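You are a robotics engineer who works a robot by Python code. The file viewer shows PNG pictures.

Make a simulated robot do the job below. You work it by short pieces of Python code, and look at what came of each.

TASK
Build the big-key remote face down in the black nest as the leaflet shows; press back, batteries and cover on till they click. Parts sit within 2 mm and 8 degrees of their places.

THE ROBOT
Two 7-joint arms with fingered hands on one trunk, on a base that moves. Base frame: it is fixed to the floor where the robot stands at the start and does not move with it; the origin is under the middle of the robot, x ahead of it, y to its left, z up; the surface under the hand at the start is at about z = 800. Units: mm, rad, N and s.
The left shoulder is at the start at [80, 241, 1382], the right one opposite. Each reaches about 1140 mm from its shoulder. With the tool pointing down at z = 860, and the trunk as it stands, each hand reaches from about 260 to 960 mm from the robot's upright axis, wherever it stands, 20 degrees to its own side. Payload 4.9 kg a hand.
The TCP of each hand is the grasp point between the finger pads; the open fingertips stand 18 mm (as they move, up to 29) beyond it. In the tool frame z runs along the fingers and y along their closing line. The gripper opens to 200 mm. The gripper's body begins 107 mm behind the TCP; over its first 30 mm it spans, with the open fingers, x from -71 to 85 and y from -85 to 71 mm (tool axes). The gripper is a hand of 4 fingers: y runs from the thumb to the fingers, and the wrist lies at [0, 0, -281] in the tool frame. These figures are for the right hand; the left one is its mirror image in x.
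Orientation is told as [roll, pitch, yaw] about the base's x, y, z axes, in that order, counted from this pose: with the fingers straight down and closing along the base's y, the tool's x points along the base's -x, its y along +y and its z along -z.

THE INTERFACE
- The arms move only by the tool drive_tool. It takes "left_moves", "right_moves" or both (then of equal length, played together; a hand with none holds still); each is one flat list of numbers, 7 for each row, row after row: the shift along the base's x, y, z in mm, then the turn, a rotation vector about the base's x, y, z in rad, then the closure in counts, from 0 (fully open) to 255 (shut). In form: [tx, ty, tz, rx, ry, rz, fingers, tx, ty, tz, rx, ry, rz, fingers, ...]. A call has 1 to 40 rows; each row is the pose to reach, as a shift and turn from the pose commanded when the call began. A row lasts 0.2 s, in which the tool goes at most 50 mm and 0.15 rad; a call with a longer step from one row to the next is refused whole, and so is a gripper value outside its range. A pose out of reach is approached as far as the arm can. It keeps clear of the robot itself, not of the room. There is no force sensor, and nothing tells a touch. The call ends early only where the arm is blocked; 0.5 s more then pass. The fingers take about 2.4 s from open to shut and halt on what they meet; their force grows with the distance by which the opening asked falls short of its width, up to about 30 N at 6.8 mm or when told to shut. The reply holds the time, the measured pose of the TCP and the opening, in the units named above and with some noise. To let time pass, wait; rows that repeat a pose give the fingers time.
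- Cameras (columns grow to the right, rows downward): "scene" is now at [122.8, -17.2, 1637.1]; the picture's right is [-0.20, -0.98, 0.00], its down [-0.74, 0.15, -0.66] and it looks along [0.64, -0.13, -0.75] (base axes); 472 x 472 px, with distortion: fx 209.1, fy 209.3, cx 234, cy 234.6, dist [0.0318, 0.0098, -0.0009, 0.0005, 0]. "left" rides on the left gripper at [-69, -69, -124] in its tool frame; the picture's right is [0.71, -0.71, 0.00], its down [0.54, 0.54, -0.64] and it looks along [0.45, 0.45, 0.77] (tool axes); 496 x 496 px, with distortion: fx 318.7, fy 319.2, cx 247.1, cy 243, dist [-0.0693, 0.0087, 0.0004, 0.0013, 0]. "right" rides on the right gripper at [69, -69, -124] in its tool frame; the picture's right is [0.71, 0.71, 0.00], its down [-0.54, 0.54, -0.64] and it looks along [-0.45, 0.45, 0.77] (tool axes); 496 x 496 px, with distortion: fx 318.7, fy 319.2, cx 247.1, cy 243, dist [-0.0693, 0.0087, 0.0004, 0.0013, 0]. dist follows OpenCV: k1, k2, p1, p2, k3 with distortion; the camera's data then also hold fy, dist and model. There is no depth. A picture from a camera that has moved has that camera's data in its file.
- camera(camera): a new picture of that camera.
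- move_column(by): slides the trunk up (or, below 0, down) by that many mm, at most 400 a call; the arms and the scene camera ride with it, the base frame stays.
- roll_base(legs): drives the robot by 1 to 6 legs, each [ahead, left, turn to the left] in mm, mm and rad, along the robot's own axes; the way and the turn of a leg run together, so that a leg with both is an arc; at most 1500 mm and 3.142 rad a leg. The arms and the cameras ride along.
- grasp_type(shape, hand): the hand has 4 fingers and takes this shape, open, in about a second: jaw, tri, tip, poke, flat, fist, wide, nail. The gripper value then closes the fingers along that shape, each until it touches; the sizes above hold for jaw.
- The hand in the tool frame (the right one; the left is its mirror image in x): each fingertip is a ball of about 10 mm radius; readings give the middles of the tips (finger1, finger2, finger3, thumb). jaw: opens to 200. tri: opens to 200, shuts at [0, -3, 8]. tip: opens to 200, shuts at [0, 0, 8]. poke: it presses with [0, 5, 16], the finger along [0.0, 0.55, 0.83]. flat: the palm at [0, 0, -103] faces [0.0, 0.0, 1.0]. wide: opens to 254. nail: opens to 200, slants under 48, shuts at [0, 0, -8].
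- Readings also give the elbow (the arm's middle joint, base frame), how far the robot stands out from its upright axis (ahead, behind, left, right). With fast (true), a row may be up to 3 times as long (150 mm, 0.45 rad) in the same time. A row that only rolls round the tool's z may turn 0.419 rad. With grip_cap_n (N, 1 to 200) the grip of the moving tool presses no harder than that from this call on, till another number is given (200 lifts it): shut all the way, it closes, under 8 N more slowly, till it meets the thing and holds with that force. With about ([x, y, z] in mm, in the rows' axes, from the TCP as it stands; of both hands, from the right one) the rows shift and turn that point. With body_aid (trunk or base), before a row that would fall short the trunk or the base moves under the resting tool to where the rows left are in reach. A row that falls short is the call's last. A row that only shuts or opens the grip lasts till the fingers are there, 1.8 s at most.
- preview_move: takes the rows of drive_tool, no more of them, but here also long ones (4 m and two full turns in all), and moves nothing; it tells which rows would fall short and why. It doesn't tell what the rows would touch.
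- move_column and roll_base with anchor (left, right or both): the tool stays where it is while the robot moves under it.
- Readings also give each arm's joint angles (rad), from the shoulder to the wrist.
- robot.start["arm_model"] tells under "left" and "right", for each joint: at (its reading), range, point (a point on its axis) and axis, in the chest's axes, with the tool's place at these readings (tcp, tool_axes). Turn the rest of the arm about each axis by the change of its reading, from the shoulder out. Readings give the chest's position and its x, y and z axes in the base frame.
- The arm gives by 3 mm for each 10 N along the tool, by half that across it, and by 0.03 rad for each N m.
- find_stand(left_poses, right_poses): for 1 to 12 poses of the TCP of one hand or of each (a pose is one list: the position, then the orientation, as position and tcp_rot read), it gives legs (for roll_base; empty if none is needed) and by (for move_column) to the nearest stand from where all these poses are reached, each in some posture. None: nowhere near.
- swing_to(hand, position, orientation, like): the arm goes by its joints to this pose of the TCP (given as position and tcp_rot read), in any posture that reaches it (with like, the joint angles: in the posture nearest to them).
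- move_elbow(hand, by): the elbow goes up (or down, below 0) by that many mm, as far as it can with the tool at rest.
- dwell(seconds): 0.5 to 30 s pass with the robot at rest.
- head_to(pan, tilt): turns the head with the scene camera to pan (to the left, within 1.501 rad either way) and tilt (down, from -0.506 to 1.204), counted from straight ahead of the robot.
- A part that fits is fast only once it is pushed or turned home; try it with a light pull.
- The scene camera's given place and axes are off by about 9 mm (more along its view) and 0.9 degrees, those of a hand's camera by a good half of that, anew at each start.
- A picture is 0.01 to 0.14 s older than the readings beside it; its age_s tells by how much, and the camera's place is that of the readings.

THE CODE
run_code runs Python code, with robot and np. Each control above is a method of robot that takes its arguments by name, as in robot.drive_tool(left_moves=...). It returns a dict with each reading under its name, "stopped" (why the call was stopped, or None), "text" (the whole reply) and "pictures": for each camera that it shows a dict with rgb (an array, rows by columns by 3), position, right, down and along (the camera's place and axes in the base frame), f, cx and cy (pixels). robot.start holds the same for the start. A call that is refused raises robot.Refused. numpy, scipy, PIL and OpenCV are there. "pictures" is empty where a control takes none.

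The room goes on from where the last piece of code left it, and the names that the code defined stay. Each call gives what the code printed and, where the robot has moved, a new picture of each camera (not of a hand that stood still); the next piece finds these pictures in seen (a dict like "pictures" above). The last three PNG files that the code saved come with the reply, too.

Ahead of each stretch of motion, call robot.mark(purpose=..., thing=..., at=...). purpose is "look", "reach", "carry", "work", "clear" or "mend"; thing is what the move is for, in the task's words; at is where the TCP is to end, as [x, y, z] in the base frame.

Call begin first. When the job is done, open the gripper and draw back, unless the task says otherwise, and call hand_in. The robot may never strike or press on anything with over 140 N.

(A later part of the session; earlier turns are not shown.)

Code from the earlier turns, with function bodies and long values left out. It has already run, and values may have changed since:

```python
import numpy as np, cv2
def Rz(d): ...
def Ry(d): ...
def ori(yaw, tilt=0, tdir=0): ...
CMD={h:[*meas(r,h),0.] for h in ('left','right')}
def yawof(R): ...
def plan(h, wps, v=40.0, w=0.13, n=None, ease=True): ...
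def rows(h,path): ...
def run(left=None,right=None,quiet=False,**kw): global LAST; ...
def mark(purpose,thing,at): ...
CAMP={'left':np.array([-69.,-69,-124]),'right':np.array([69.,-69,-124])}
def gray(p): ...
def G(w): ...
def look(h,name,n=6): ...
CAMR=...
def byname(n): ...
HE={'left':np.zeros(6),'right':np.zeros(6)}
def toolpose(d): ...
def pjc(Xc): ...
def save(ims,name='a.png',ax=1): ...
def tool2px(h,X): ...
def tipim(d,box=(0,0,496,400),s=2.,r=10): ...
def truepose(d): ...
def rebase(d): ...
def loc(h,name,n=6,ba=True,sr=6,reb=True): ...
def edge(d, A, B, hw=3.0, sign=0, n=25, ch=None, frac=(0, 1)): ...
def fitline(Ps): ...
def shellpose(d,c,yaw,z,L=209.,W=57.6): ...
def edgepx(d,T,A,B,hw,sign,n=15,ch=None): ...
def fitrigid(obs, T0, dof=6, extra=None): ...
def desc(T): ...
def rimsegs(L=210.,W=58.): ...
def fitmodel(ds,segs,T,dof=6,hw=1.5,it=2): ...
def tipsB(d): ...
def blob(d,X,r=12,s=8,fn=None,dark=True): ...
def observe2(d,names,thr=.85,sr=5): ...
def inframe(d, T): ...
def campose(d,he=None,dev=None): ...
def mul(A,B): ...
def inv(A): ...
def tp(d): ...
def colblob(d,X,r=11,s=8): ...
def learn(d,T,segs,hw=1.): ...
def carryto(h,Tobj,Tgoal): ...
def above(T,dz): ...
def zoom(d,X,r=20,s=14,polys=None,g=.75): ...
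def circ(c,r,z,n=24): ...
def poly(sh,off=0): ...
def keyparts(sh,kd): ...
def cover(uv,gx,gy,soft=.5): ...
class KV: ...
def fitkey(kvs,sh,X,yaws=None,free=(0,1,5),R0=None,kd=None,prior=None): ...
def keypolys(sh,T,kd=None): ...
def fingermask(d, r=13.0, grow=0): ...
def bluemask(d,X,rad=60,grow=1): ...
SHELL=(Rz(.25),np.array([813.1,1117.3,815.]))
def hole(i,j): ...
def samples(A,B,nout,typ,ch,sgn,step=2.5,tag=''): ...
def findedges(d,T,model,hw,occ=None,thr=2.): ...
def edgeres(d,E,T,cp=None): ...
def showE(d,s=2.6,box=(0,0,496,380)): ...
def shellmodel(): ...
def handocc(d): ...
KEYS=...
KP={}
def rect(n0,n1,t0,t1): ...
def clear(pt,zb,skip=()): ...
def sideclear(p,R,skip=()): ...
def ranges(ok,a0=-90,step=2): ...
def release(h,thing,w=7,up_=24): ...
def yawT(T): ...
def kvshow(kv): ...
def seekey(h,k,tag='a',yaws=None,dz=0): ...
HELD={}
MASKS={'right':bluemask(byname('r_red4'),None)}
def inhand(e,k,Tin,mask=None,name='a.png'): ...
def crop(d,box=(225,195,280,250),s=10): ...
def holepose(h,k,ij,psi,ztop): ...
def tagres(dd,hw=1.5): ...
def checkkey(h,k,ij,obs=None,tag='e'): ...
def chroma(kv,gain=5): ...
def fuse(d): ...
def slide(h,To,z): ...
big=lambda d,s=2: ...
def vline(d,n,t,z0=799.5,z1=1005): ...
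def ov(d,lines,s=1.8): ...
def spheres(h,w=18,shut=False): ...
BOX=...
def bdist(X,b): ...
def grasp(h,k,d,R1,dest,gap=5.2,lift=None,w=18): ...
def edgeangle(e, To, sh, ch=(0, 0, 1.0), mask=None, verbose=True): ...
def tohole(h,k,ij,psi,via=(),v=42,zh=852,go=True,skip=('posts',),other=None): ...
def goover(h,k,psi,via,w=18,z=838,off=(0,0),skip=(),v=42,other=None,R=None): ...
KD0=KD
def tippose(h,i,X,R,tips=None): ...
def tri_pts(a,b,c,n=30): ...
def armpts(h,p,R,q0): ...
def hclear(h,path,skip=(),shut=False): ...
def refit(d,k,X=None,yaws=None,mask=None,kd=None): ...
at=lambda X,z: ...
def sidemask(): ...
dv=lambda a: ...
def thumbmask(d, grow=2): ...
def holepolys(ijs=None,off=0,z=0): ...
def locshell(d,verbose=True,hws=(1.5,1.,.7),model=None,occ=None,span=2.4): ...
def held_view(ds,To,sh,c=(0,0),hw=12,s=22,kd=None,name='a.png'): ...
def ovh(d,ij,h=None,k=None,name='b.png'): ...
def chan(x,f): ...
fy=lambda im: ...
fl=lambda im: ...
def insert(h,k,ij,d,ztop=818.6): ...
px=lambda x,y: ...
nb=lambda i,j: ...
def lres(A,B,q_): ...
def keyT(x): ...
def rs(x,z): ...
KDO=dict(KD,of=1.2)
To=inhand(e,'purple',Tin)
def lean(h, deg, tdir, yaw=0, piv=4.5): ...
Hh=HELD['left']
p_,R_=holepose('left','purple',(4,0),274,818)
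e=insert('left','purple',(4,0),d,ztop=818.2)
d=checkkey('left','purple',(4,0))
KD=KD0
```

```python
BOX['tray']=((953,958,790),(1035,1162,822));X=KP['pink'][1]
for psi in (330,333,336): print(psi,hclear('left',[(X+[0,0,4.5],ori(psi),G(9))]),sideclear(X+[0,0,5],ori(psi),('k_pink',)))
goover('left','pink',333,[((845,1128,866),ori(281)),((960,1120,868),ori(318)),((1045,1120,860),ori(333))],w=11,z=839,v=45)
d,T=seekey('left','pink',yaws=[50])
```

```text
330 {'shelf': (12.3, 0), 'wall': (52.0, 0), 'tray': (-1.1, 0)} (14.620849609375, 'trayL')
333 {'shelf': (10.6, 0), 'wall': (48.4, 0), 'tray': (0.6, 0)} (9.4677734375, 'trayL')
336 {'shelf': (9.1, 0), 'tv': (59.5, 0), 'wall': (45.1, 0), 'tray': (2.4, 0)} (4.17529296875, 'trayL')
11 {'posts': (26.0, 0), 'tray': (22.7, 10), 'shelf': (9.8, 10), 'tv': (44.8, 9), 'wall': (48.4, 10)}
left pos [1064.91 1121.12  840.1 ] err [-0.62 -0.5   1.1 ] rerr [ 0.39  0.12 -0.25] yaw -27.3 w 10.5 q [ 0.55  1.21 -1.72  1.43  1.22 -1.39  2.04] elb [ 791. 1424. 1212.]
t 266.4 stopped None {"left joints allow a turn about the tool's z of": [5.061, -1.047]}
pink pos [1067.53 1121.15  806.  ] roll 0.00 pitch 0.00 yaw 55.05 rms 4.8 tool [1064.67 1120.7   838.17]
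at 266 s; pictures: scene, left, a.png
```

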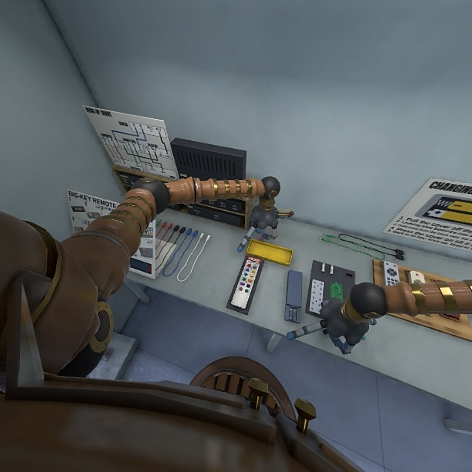

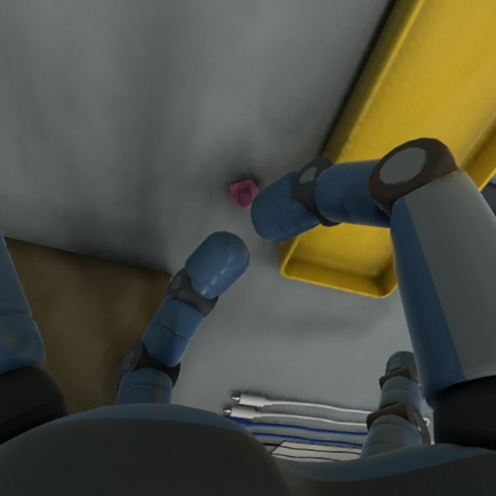

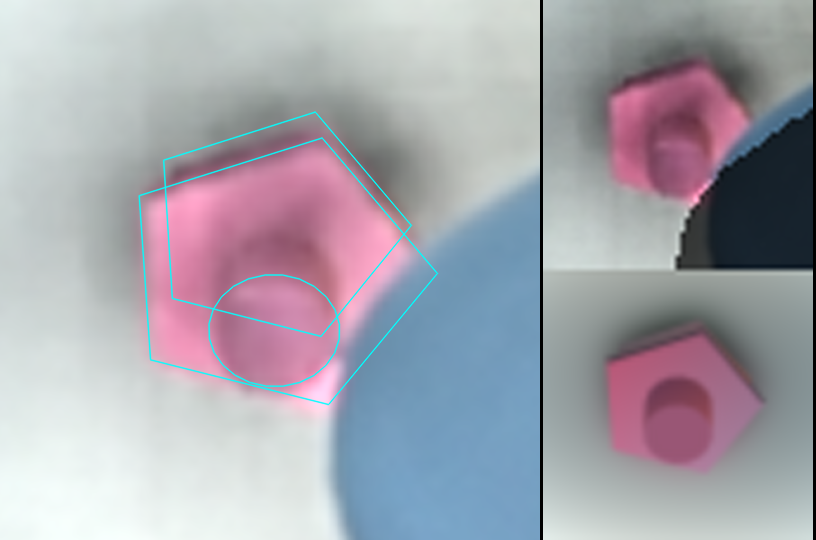

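```python
best=None;m=np.maximum(bluemask(d,None),fingermask(d,11))
for of,oc in ((.8,-.4),(.6,-.8),(.6,-.4),(.8,-.8)):
    kd=dict(KD,of=of,oc=oc);kv=KV(d,KP['pink'][1],1-m);T,e_=fitkey([kv],'pent',KP['pink'][1],yaws=[55],kd=kd);print(of,oc,desc(T),e_)
    if best is None or e_<best[0]: best=(e_,T,kd)
KP['pink']=best[1];KDP=best[2]
e,Tin=grasp('left','pink',d,ori(332.5),hole(5,0),gap=5.1,w=11,lift=[(0,0,4),(0,0,11),(0,0,20),(-2,0,30),(-6,0,38)])
KD=KDP;To=inhand(e,'pink',Tin);KD=KD0;g=byname('pink_g');print(g['p'],toolpose(g)[0],g['cp'],g['tips'][[1,3]]);held_view([g,e],To,'pent',kd=KDP,name='b.png')
```

```text
0.8 -0.4 pos [1067.55 1121.16  806.  ] roll 0.00 pitch 0.00 yaw 54.77 3.862376123492646
0.6 -0.8 pos [1067.57 1121.02  806.  ] roll 0.00 pitch 0.00 yaw 55.16 3.9541204628744344
0.6 -0.4 pos [1067.58 1121.03  806.  ] roll 0.00 pitch 0.00 yaw 54.77 3.8825717846177485
0.8 -0.8 pos [1067.52 1121.15  806.  ] roll 0.00 pitch 0.00 yaw 54.80 3.9456032186648393
rebase left [1064.67 1120.7   838.17] shift [-0.86 -0.92 -0.83] [ 0.29  0.12 -0.32]
left pos [1061.22 1119.6   851.1 ] err [-0.32 -1.56  2.7 ] rerr [-0.23 -0.07  0.25] yaw -27.3 w 0.0 q [ 0.56  1.22 -1.71  1.47  1.23 -1.4   2.05] elb [ 791. 1431. 1215.]
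t 270.2 stopped None {"left joints allow a turn about the tool's z of": [5.061, -1.571]}
[[-131.3, -0.7, -1.7], [-0.3, 10.8, -6.7], [132.0, -0.6, -1.9], [0.6, -10.1, -7.3]]
expected in hand [0.89 0.96 5.5 ]
in hand [1.33 1.   5.5 ] turned by -2.7 rms 4.0 tips mid 0.4
[1067.72 1120.09  813.3 ] [1068.06 1119.74  812.11] [1067.55 1121.16  810.4 ] [[  0.4   9.8  -8.3]
 [ -0.3 -10.   -7.8]]
at 270 s; pictures: scene, left, a.png, b.png
```

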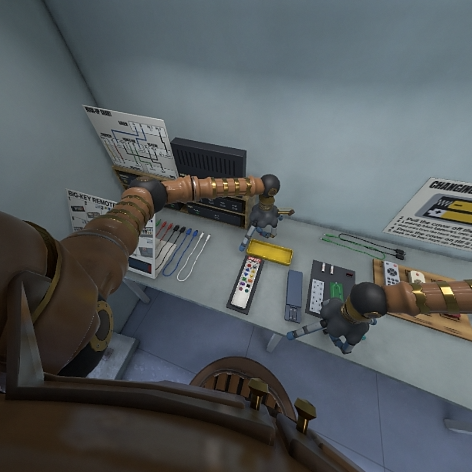

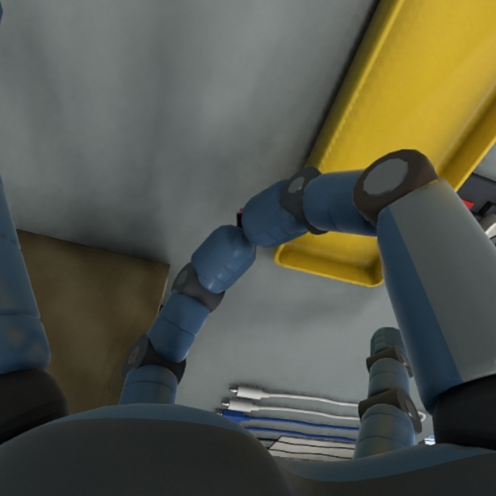

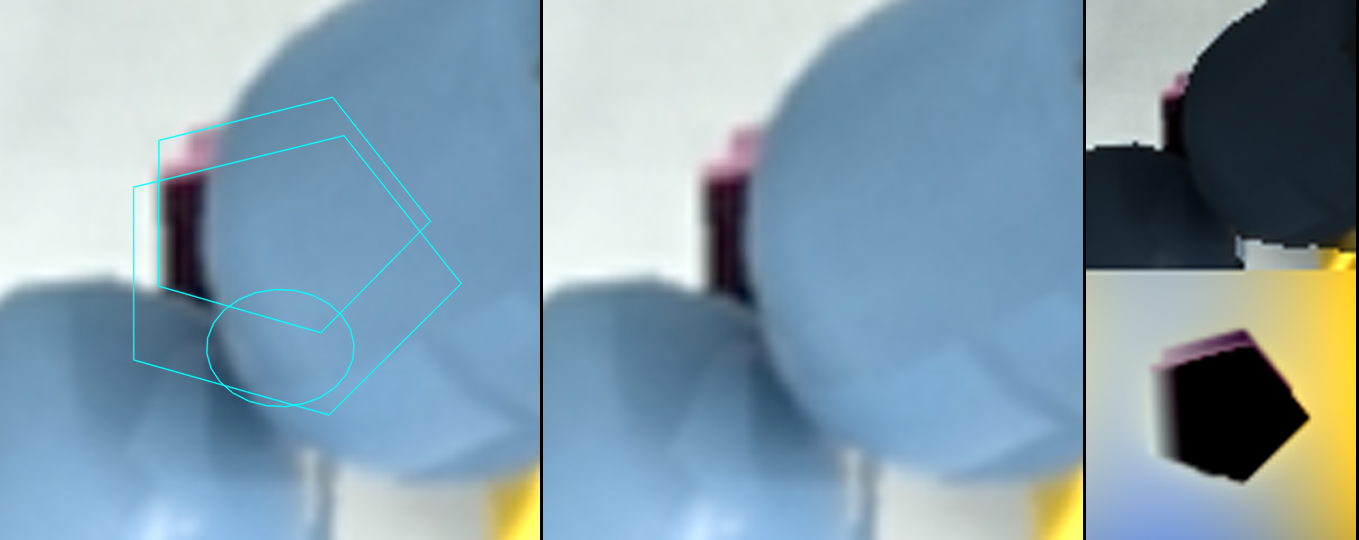

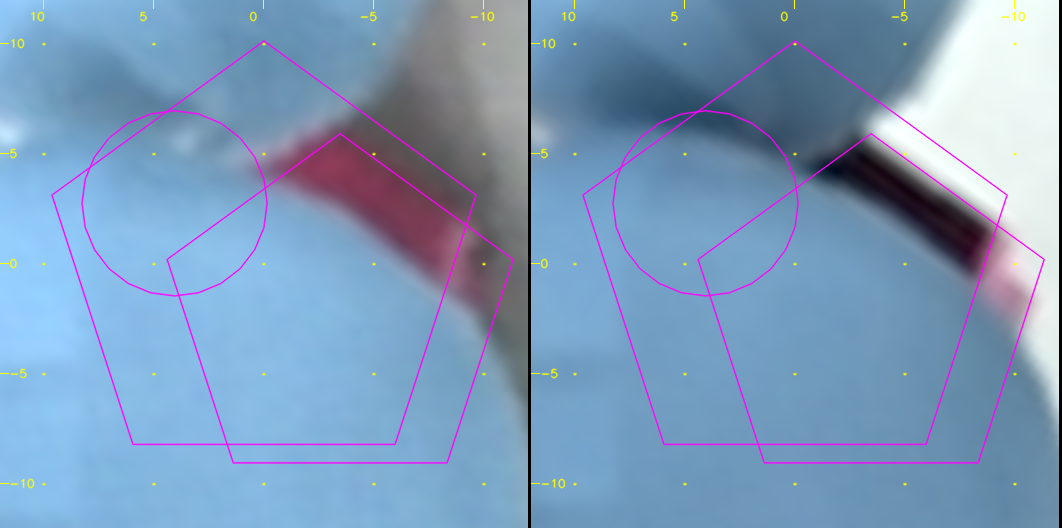

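```python
def inhand2(e,k,T0,kd=None,mask=None,name='a.png',prior=(4,4,12)):
    sh=KEYS[k][0];Tt=tp(e);X=mul(Tt,T0);m=bluemask(e,None) if mask is None else mask
    kv=KV(e,X[1],1-m);T,err=fitkey([kv],sh,X[1],R0=X[0],free=(0,1,5),prior=prior,kd=kd);To=mul(inv(Tt),T)
    print('in hand',To[1],'turned by %.1f'%((yawT(T)-yawT(X)+180)%360-180),'rms %.1f'%err)
    save([zoom(e,T[1],30,9,keypolys(sh,T,kd)),kvshow(kv)],name);return To
To=inhand2(e,'pink',(Tin[0],np.array([1.9,-.4,5.5])));edgeangle(e,To,'pent',ch=(0,1,0),mask=bluemask(e,None));held_view([g,e],To,'pent',name='b.png')
```

```text
in hand [ 1.99 -0.45  5.5 ] turned by -1.7 rms 3.5
at 270 s; pictures: a.png, b.png
```

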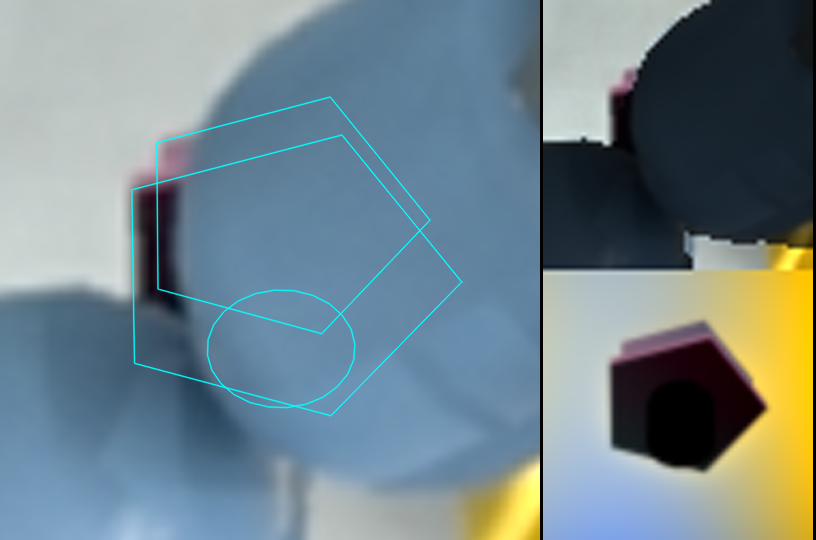

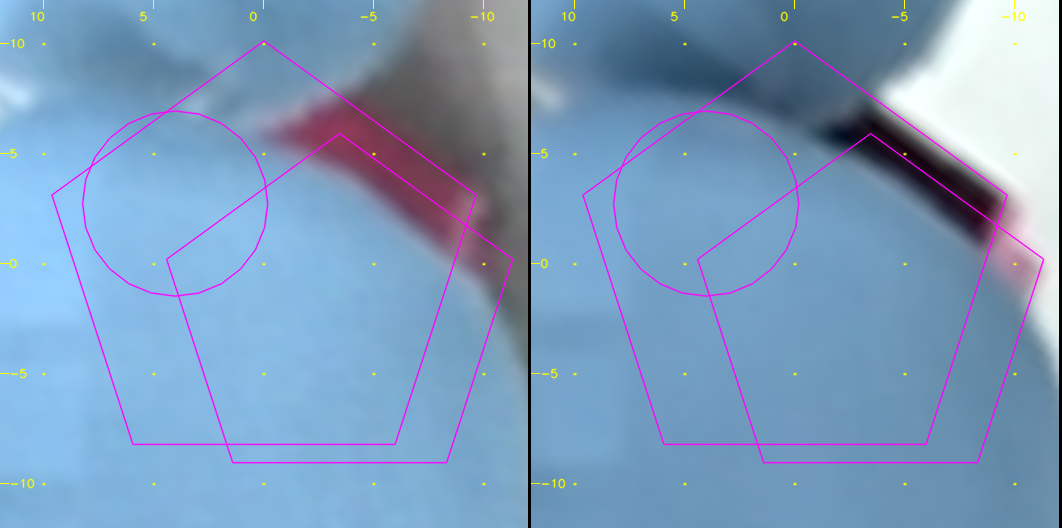

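```python
HELD['left']=slide('left',(Tin[0]@Rz(-.3),To[1]+[.1,-.1,0]),6.1);print(HELD['left'][1]);rebase(e)
d=tohole('left','pink',(5,0),278,via=[((1020,1121,864),ori(328))],v=45);ovh(d,(5,0),'left','pink');print(d['tips'][[1,3]]);held_view([e,d],HELD['left'],'pent',name='c.png')
```

```text
[ 2.41 -0.25  6.1 ]
rebase left [1060.96 1120.58  849.52] shift [-0.58 -0.57  1.12] [-0.21 -0.19  0.19]
goal [ 779.16 1127.32  831.6 ] yaw -81.6 side (44.25041319690168, 'back')
10 {'shelf': (21.7, 0), 'tv': (47.9, 0), 'tray': (25.7, 4)}
left pos [ 780.22 1126.58  832.4 ] err [ 1.06 -0.74  0.8 ] rerr [ 0.39  0.1  -0.29] yaw -81.9 w 0.0 q [ 0.81  1.27 -2.11  2.21  1.   -1.35  1.69] elb [ 728. 1521. 1229.]
t 272.8 stopped None {"left joints allow a turn about the tool's z of": [5.061, -1.92]}
pink_c edges 136 good 134 med px 0.12 corr [ 0.8   1.1   0.09 -0.06 -0.01  0.14]
key pos [ 779.97 1130.28  825.54] roll 0.30 pitch 0.16 yaw 0.11 off [ 1.43  0.63 10.54]
[[  0.4  10.4  -6.4]
 [  0.6 -10.1  -7.3]]
at 273 s; pictures: scene, left, a.png, b.png, c.png
```

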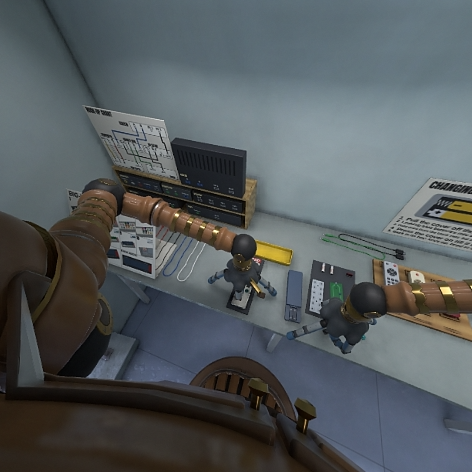

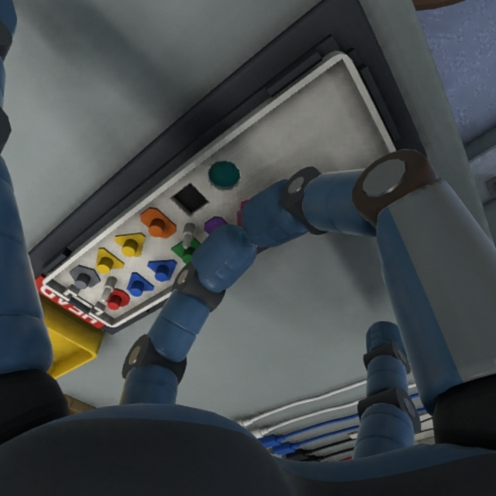

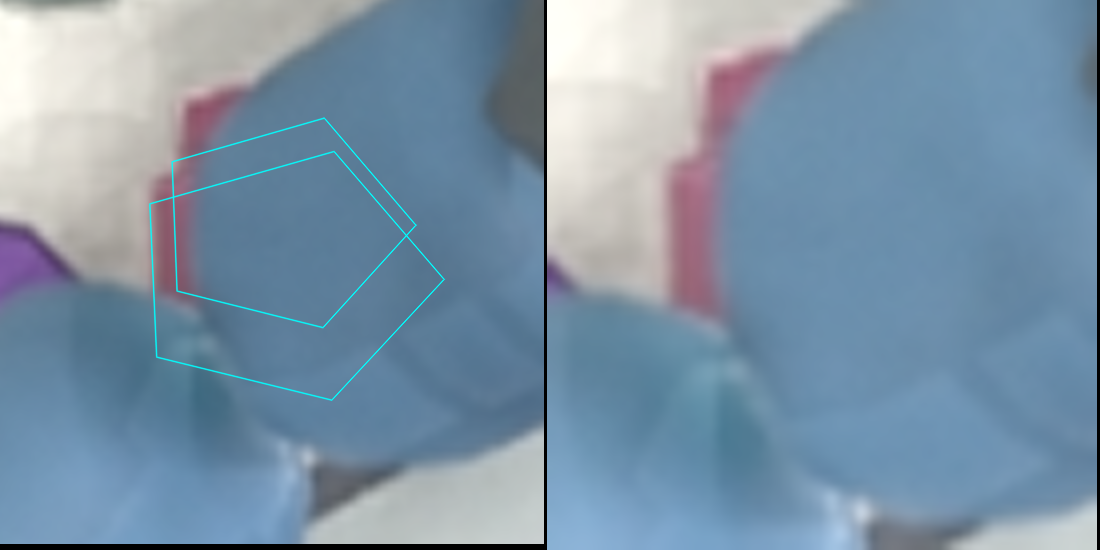

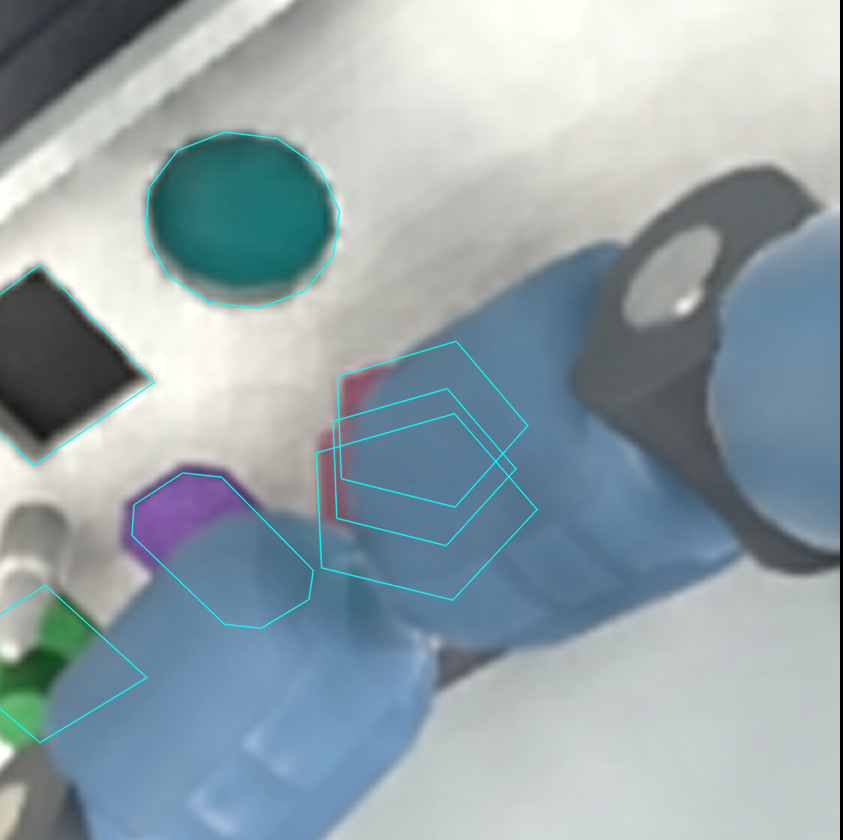

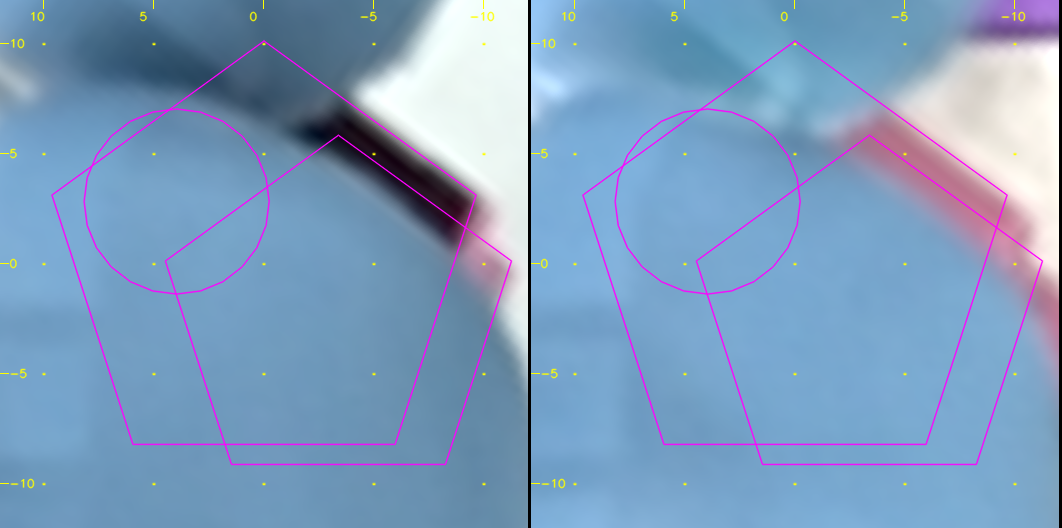

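```python
Hh=HELD['left'];HELD['left']=(Hh[0],Hh[1]+[.1,0,1.3])
e=insert('left','pink',(5,0),d,ztop=817.8)
```

```text
rebase left [ 780.6  1127.92  831.63] shift [1.44 0.6  0.03] [ 0.3   0.16 -0.14]
left pos [ 778.59 1126.65  826.  ] err [-0.58 -0.57  0.92] rerr [-0.17 -0.04 -0.24] yaw -81.8 w 0.0 q [ 0.81  1.26 -2.12  2.21  0.98 -1.34  1.68] elb [ 726. 1524. 1226.]
t 274.1 stopped None {"left joints allow a turn about the tool's z of": [5.061, -1.92]}
pink_d edges 126 good 123 med px 0.12 corr [ 1.04  1.18 -0.08 -0.07  0.05  0.06]
key pos [ 778.41 1129.9   817.52] roll -0.25 pitch 0.05 yaw 0.14 off [-0.14  0.25  2.52] [[-131.2, 0.3, -1.8], [-0.3, 10.2, -6.2], [130.4, -0.1, -2.3], [0.2, -9.2, -6.8]]
at 274 s; pictures: scene, left, a.png, b.png
```

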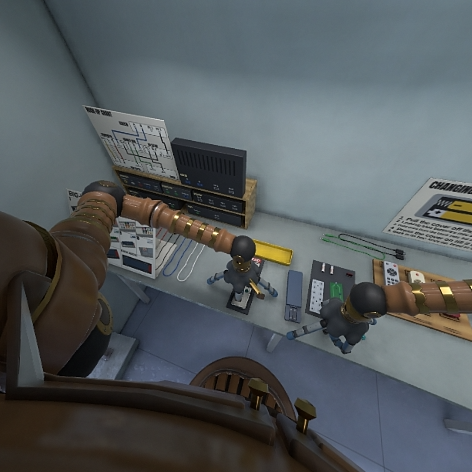

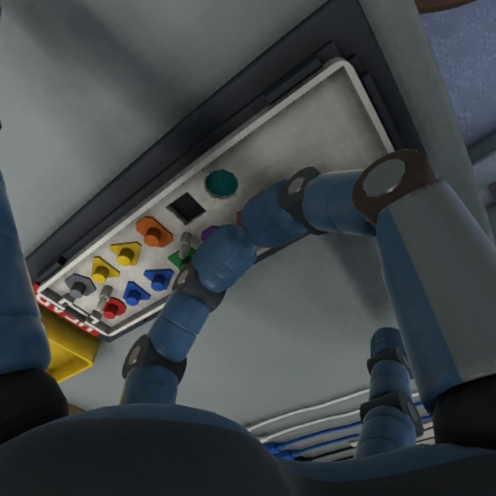

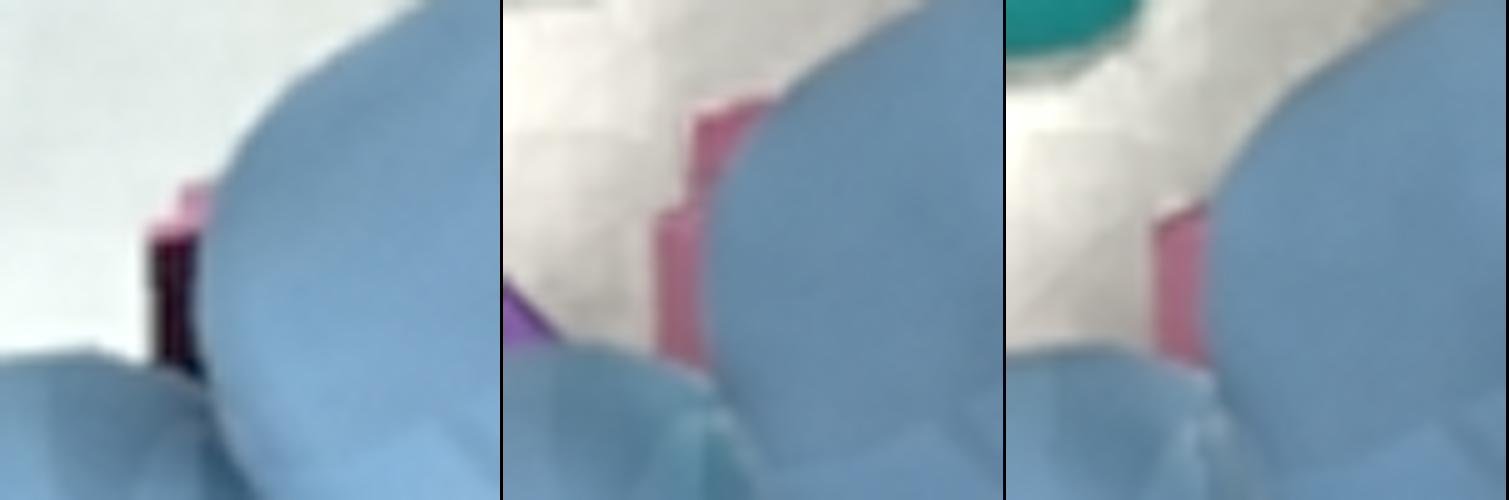

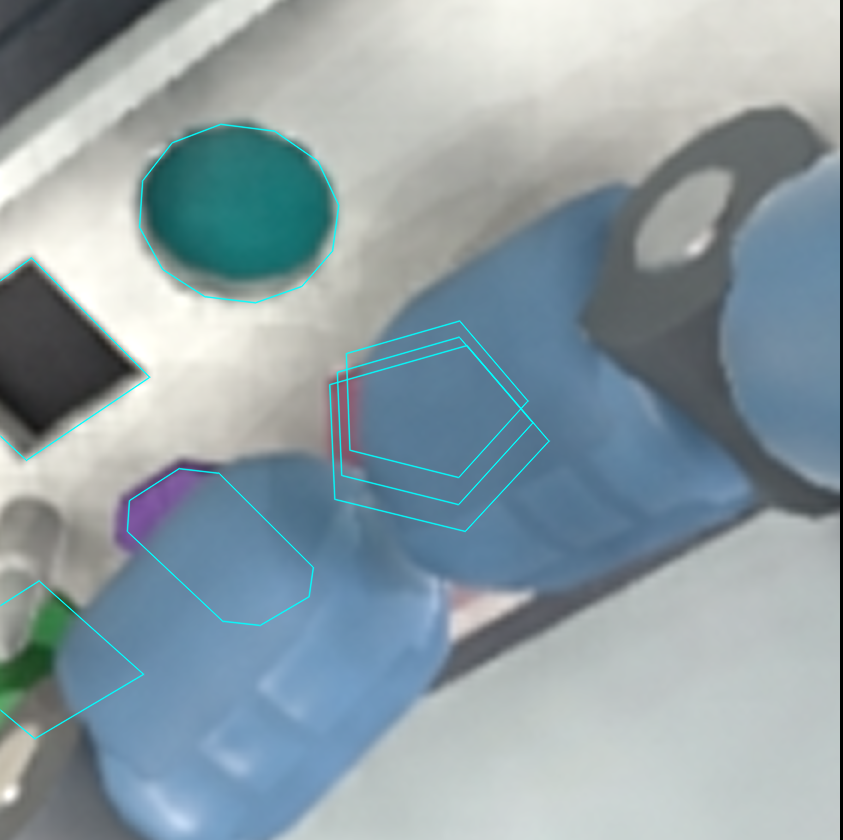

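```python
release('left','pink key',up_=27);d=checkkey('left','pink',(5,0));rebase(d)
occ=handocc(d);occ[352:400]=0;occ=np.maximum(occ,bluemask(d,None));
C=np.array([[x,y,7] for x in np.linspace(-106,103,15) for y in (-29,29)])@SHELL[0].T+SHELL[1]
res=[]
for psi in range(110,200,10):
  for p in ((935,1385,870),(935,1385,920),(935,1385,980),(900,1400,930)):
    for tl in (0,12):
      R=ori(psi,tl,255);c=np.array(p)+R@(CAMP['left']+HE['left'][:3]);Rr=R@CAMR['left'];uv=pjc((C-c)@Rr);ok=(uv>3).all(1)&(uv<[492,398]).all(1)
      vis=ok.copy();vis[ok]=occ[uv[ok,1].astype(int),uv[ok,0].astype(int)]==0
      cl=min([x[0] for x in hclear('left',[(np.array(p,float),R,G(7))]).values()]+[60])
      if vis.mean()>.75 and cl>12: print(psi,p,tl,'vis %.2f'%vis.mean(),uv.min(0).round(),uv.max(0).round(),cl)
```

```text
pink_e edges 140 good 134 med px 0.11 corr [ 0.27  1.4  -0.01 -0.05  0.04  0.1 ]
rebase left [ 779.17 1127.09  851.3 ] shift [-0.01 -0.13 -0.78] [-0.19  0.09 -0.1 ]
110 (935, 1385, 870) 12 vis 0.93 [168. 322.] [329. 365.] 40.9
110 (935, 1385, 920) 0 vis 1.00 [170. 328.] [331. 384.] 54.1
110 (935, 1385, 980) 0 vis 0.83 [177. 290.] [323. 348.] 31.4
110 (900, 1400, 930) 0 vis 1.00 [199. 320.] [358. 378.] 23.9
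110 (900, 1400, 930) 12 vis 0.90 [198. 276.] [348. 327.] 15.7
120 (935, 1385, 920) 0 vis 0.90 [128. 334.] [292. 377.] 48.7
140 (935, 1385, 870) 0 vis 1.00 [ 21. 361.] [211. 396.] 34.2
140 (935, 1385, 920) 0 vis 0.77 [ 42. 323.] [214. 359.] 27.2
150 (935, 1385, 920) 12 vis 0.77 [ 24. 248.] [193. 307.] 18.6
150 (935, 1385, 980) 0 vis 0.77 [ 23. 261.] [187. 316.] 19.6
150 (935, 1385, 980) 12 vis 0.87 [ 48. 212.] [202. 272.] 17.0
at 277 s; pictures: scene, left, a.png
```

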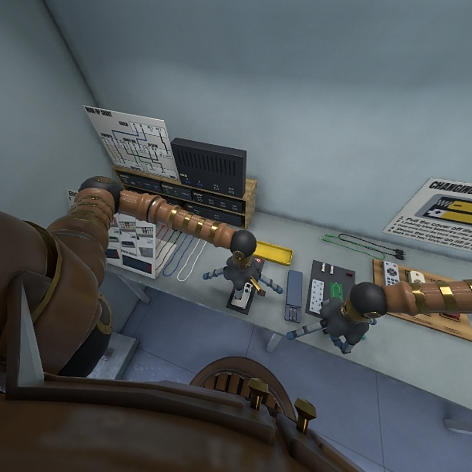

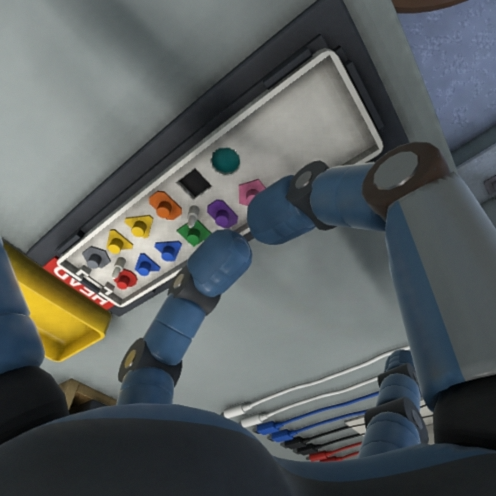

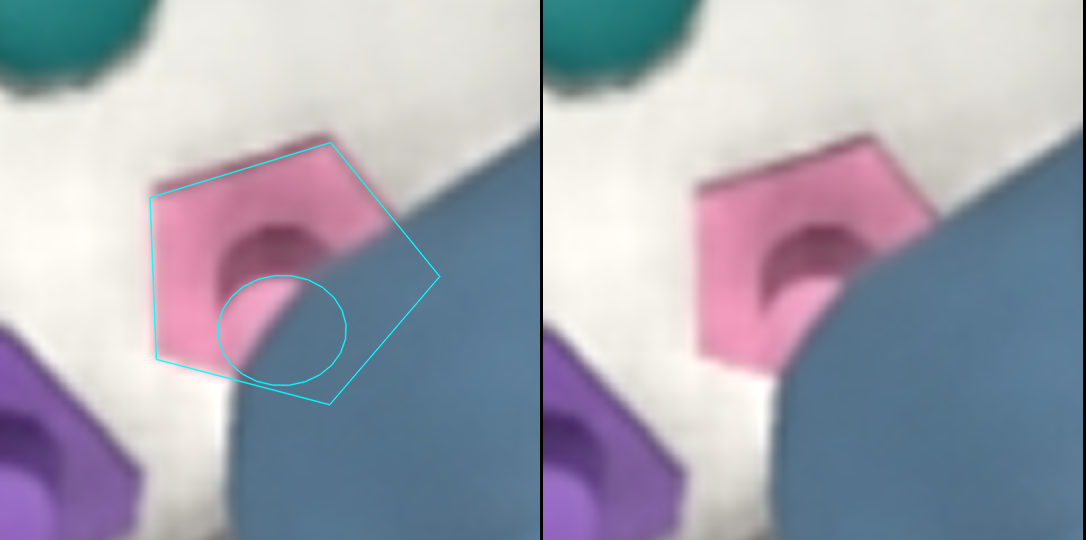

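```python
PK=np.array([930,1385,878.]);mark('clear','nest',PK)
pl=plan('left',[((800,1165,880),ori(262),G(7)),((880,1300,890),ori(185),G(7)),(PK,ori(140),G(7))],v=45,w=.145)
c=hclear('left',pl);print(len(pl),c);assert min(x[0] for x in c.values())>12
assert robot.preview_move(left_moves=rows('left',pl))['text'].startswith('every')
run(left=pl)
d=look('right','black_a2');fuse(d);Tk,kv=refit(d,'black',yaws=[40.7],mask=fingermask(d,13));KP['black']=Tk
mark('reach','black key',Tk[1]+[0,0,5])
e,Tin=grasp('right','black',d,ori(120),hole(4,1),gap=5.1,w=16)
To=inhand(e,'black',Tin,mask=MASKS['right']);g=byname('black_g');print(g['p'],toolpose(g)[0],g['cp'],g['tips'][[1,3]]);held_view([g,e],To,'sq',name='b.png')
```

```text
19 {'posts': (30.5, 0), 'shelf': (35.8, 15), 'leaf': (40.6, 15)}
left pos [ 929.66 1384.36  878.6 ] err [-0.34 -0.64  0.6 ] rerr [-0.12  0.48  0.11] yaw 140.1 w 6.8 q [ 1.    1.72 -2.22  1.89  1.51 -0.92 -1.42] elb [ 680. 1601. 1419.]
t 281.4 stopped None {"left joints allow a turn about the tool's z of": [1.571, -4.363]}
black pos [735.07 789.55 806.  ] roll 0.00 pitch 0.00 yaw 39.81 rms 4.2
rebase right [734.74 787.3  838.36] shift [ 0.55 -0.46 -0.64] [-0.26  0.08 -0.01]
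right pos [735.59 788.03 841.3 ] err [ 0.52 -1.53  0.9 ] rerr [ 0.35 -0.26 -0.  ] yaw 120.0 w 1.1 q [ 0.85  1.58 -2.36  2.36  0.94 -1.03 -1.98] elb [ 734.  444. 1353.]
t 286.1 stopped None {"right joints allow a turn about the tool's z of": [5.934, -1.222]}
[[120.0, 0.5, 4.0], [-0.1, 9.5, -7.8], [-120.7, 0.1, 2.0], [0.2, -9.6, -8.0]]
expected in hand [ 0.52 -0.09  6.7 ]
in hand [-0.21  0.51  6.7 ] turned by 0.8 rms 1.5 tips mid -0.0
[734.23 789.5  812.9 ] [735.19 790.33 813.41] [735.07 789.55 810.4 ] [[-0.1  9.5 -7.8]
 [ 0.2 -9.6 -8. ]]
at 286 s; pictures: scene, right, left, a.png, b.png
```

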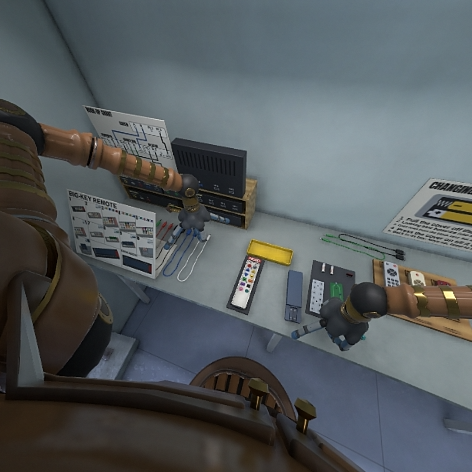

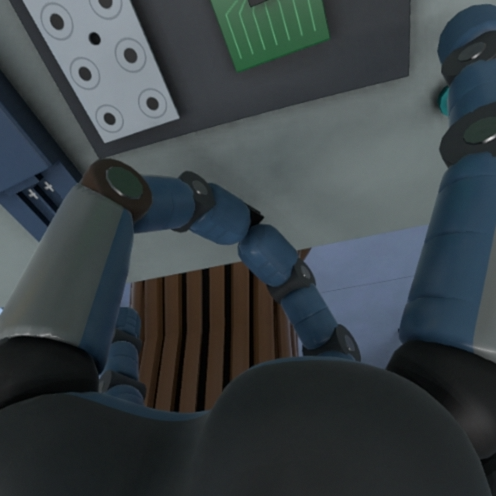

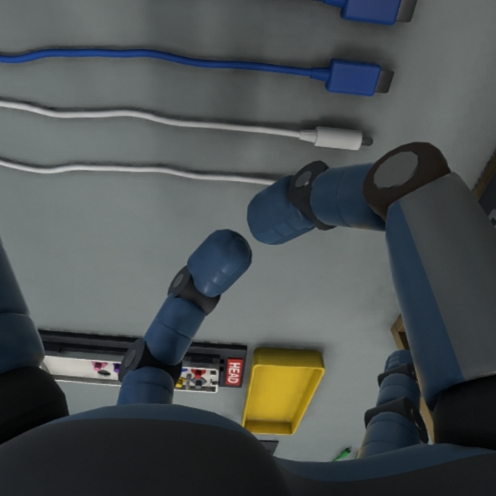

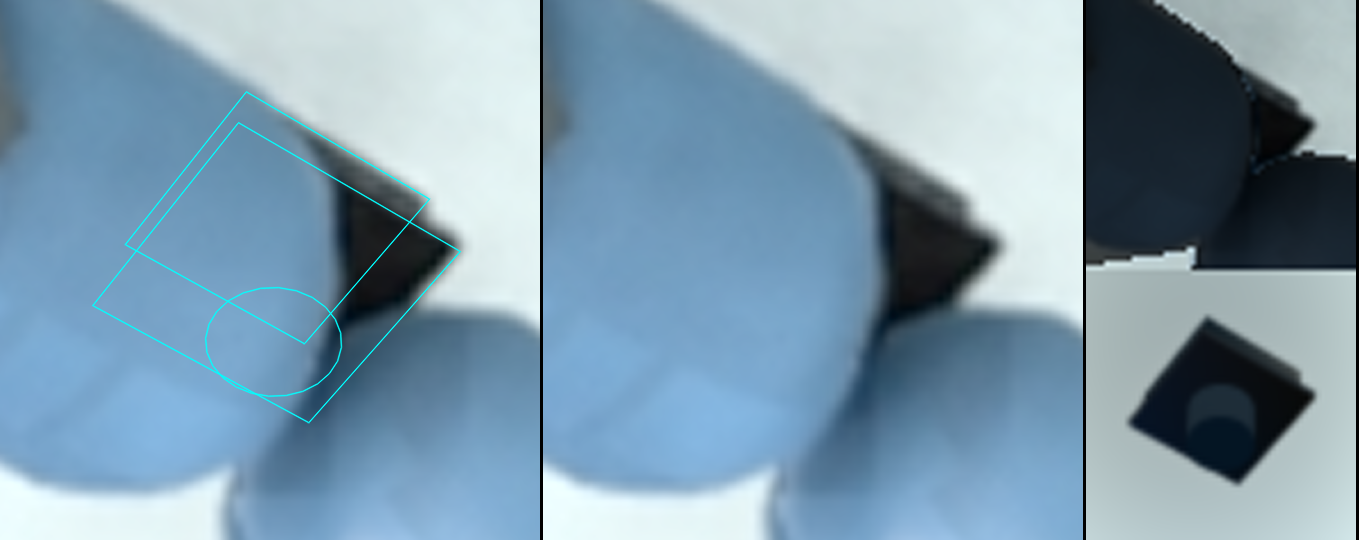

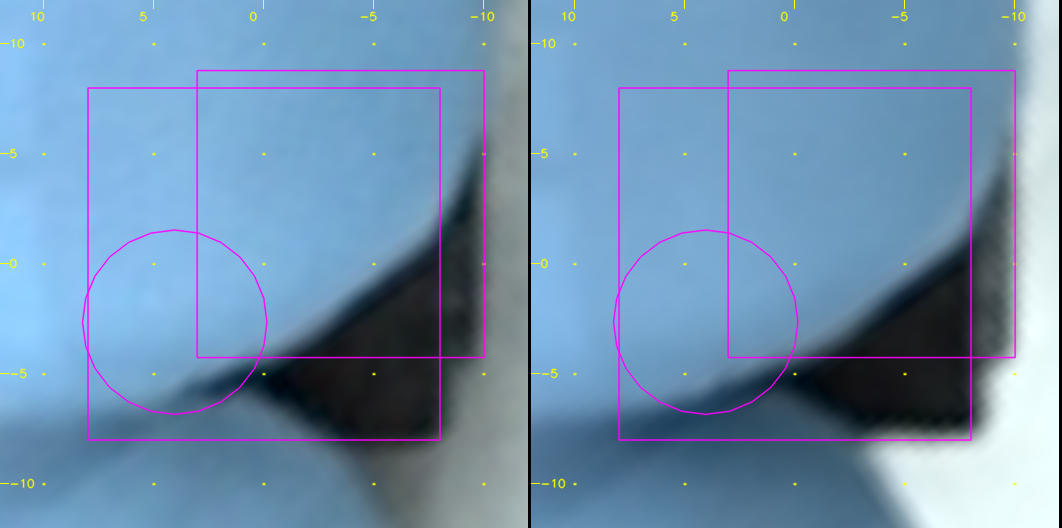

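```python
HELD['right']=slide('right',To,6.0);print(HELD['right'][1]);rebase(e)
d=tohole('right','black',(4,1),79,via=[((745,835,860),ori(114))],v=45);ovh(d,(4,1),'right','black');print(d['tips'][[1,3]]);held_view([e,d],HELD['right'],'sq',name='c.png')
```

```text
[0.16 0.16 6.  ]
rebase right [736.1  789.03 840.23] shift [ 1.03 -0.53 -0.17] [ 0.43 -0.23  0.03]
goal [ 801.8  1104.86  831.5 ] yaw 79.7 side (25.282775382288413, 'back')
10 {}
right pos [ 800.13 1104.64  832.8 ] err [-1.68 -0.22  1.3 ] rerr [-0.44  0.08  0.06] yaw 79.8 w 1.0 q [ 0.22  1.25 -1.93  1.88  1.14 -1.35 -1.19] elb [ 835.  708. 1226.]
t 288.5 stopped None {"right joints allow a turn about the tool's z of": [4.887, -1.92]}
black_c edges 154 good 139 med px 0.15 corr [ 0.14  1.11 -0.07  0.02  0.07 -0.04]
key pos [ 800.38 1105.55  825.6 ] roll -0.41 pitch 0.20 yaw 0.25 off [-1.28  0.8  10.6 ]
[[-0.1  9.5 -7.8]
 [ 0.2 -9.6 -8. ]]
at 289 s; pictures: scene, right, a.png, b.png, c.png
```

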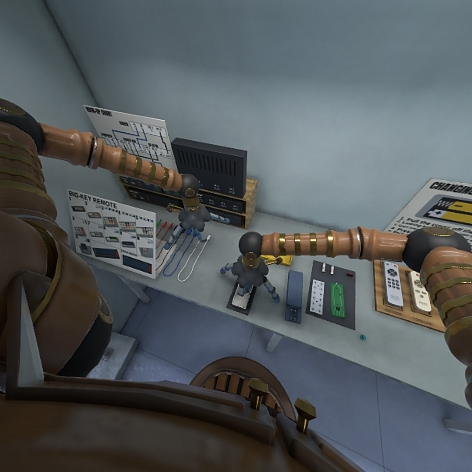

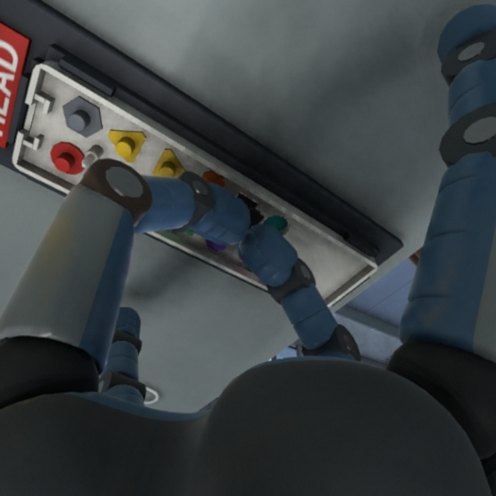

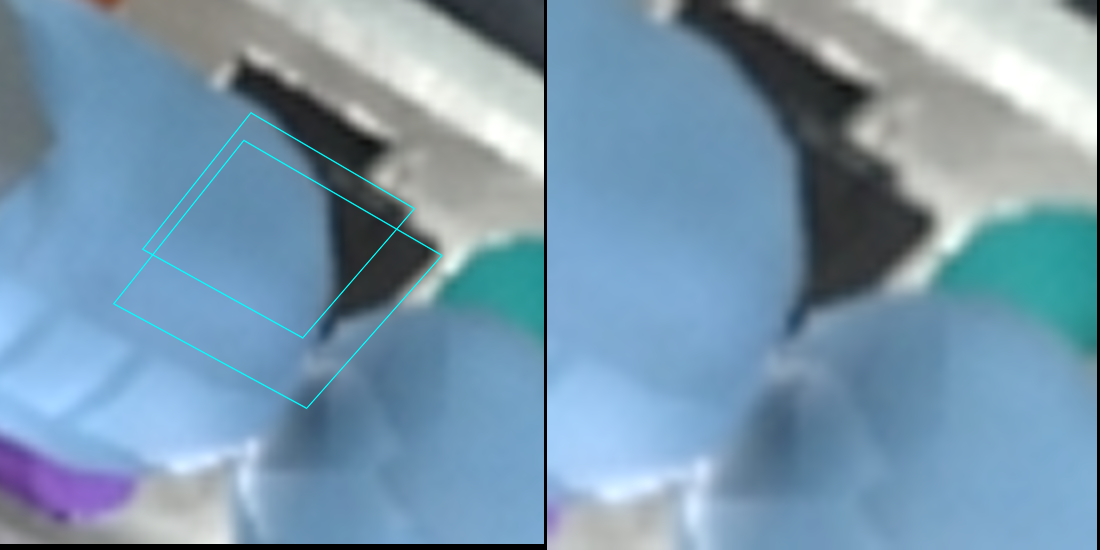

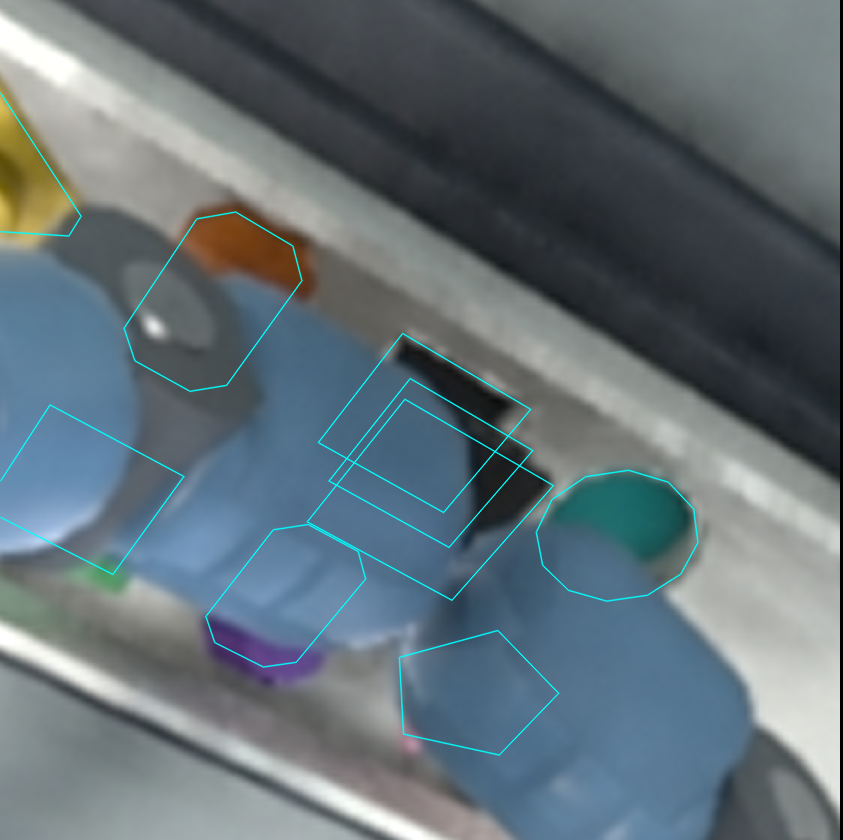

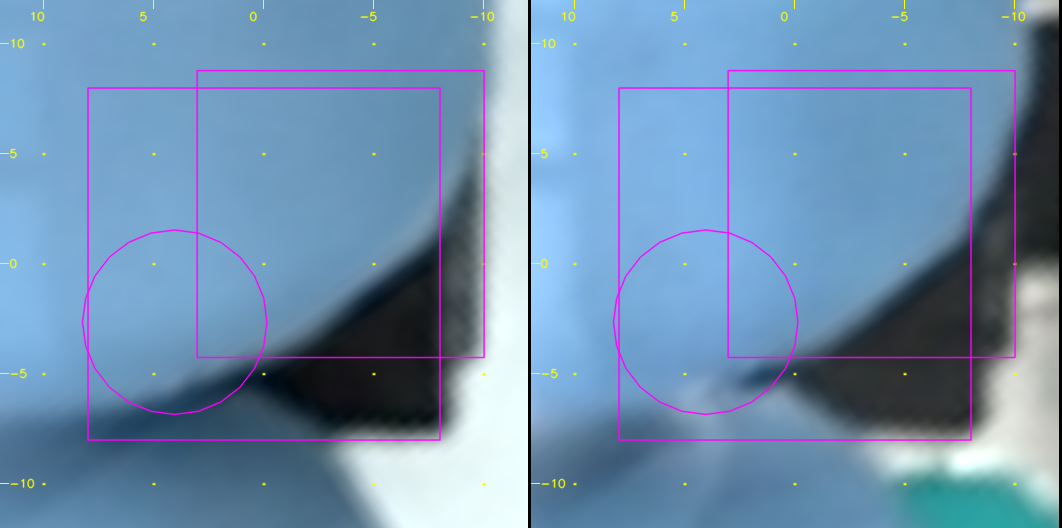

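```python
e=insert('right','black',(4,1),d,ztop=817.7)
```

```text
rebase right [ 800.55 1105.71  831.6 ] shift [-1.26  0.85  0.09] [-0.41  0.19  0.  ]
right pos [ 802.43 1103.44  823.9 ] err [ 0.63 -1.42  0.36] rerr [ 0.29 -0.11  0.06] yaw 79.8 w 1.0 q [ 0.23  1.24 -1.94  1.87  1.12 -1.33 -1.2 ] elb [ 834.  702. 1220.]
t 290.4 stopped None {"right joints allow a turn about the tool's z of": [4.887, -1.92]}
black_d edges 145 good 126 med px 0.22 corr [-0.04  0.01  0.2   0.08  0.   -0.01]
key pos [ 802.13 1104.34  817.7 ] roll 0.33 pitch -0.18 yaw 0.25 off [ 0.48 -0.41  2.7 ] [[120.0, 0.5, 4.0], [0.4, 5.8, -10.5], [-120.7, 0.1, 2.0], [0.3, -9.0, -10.3]]
at 291 s; pictures: scene, right, a.png, b.png
```

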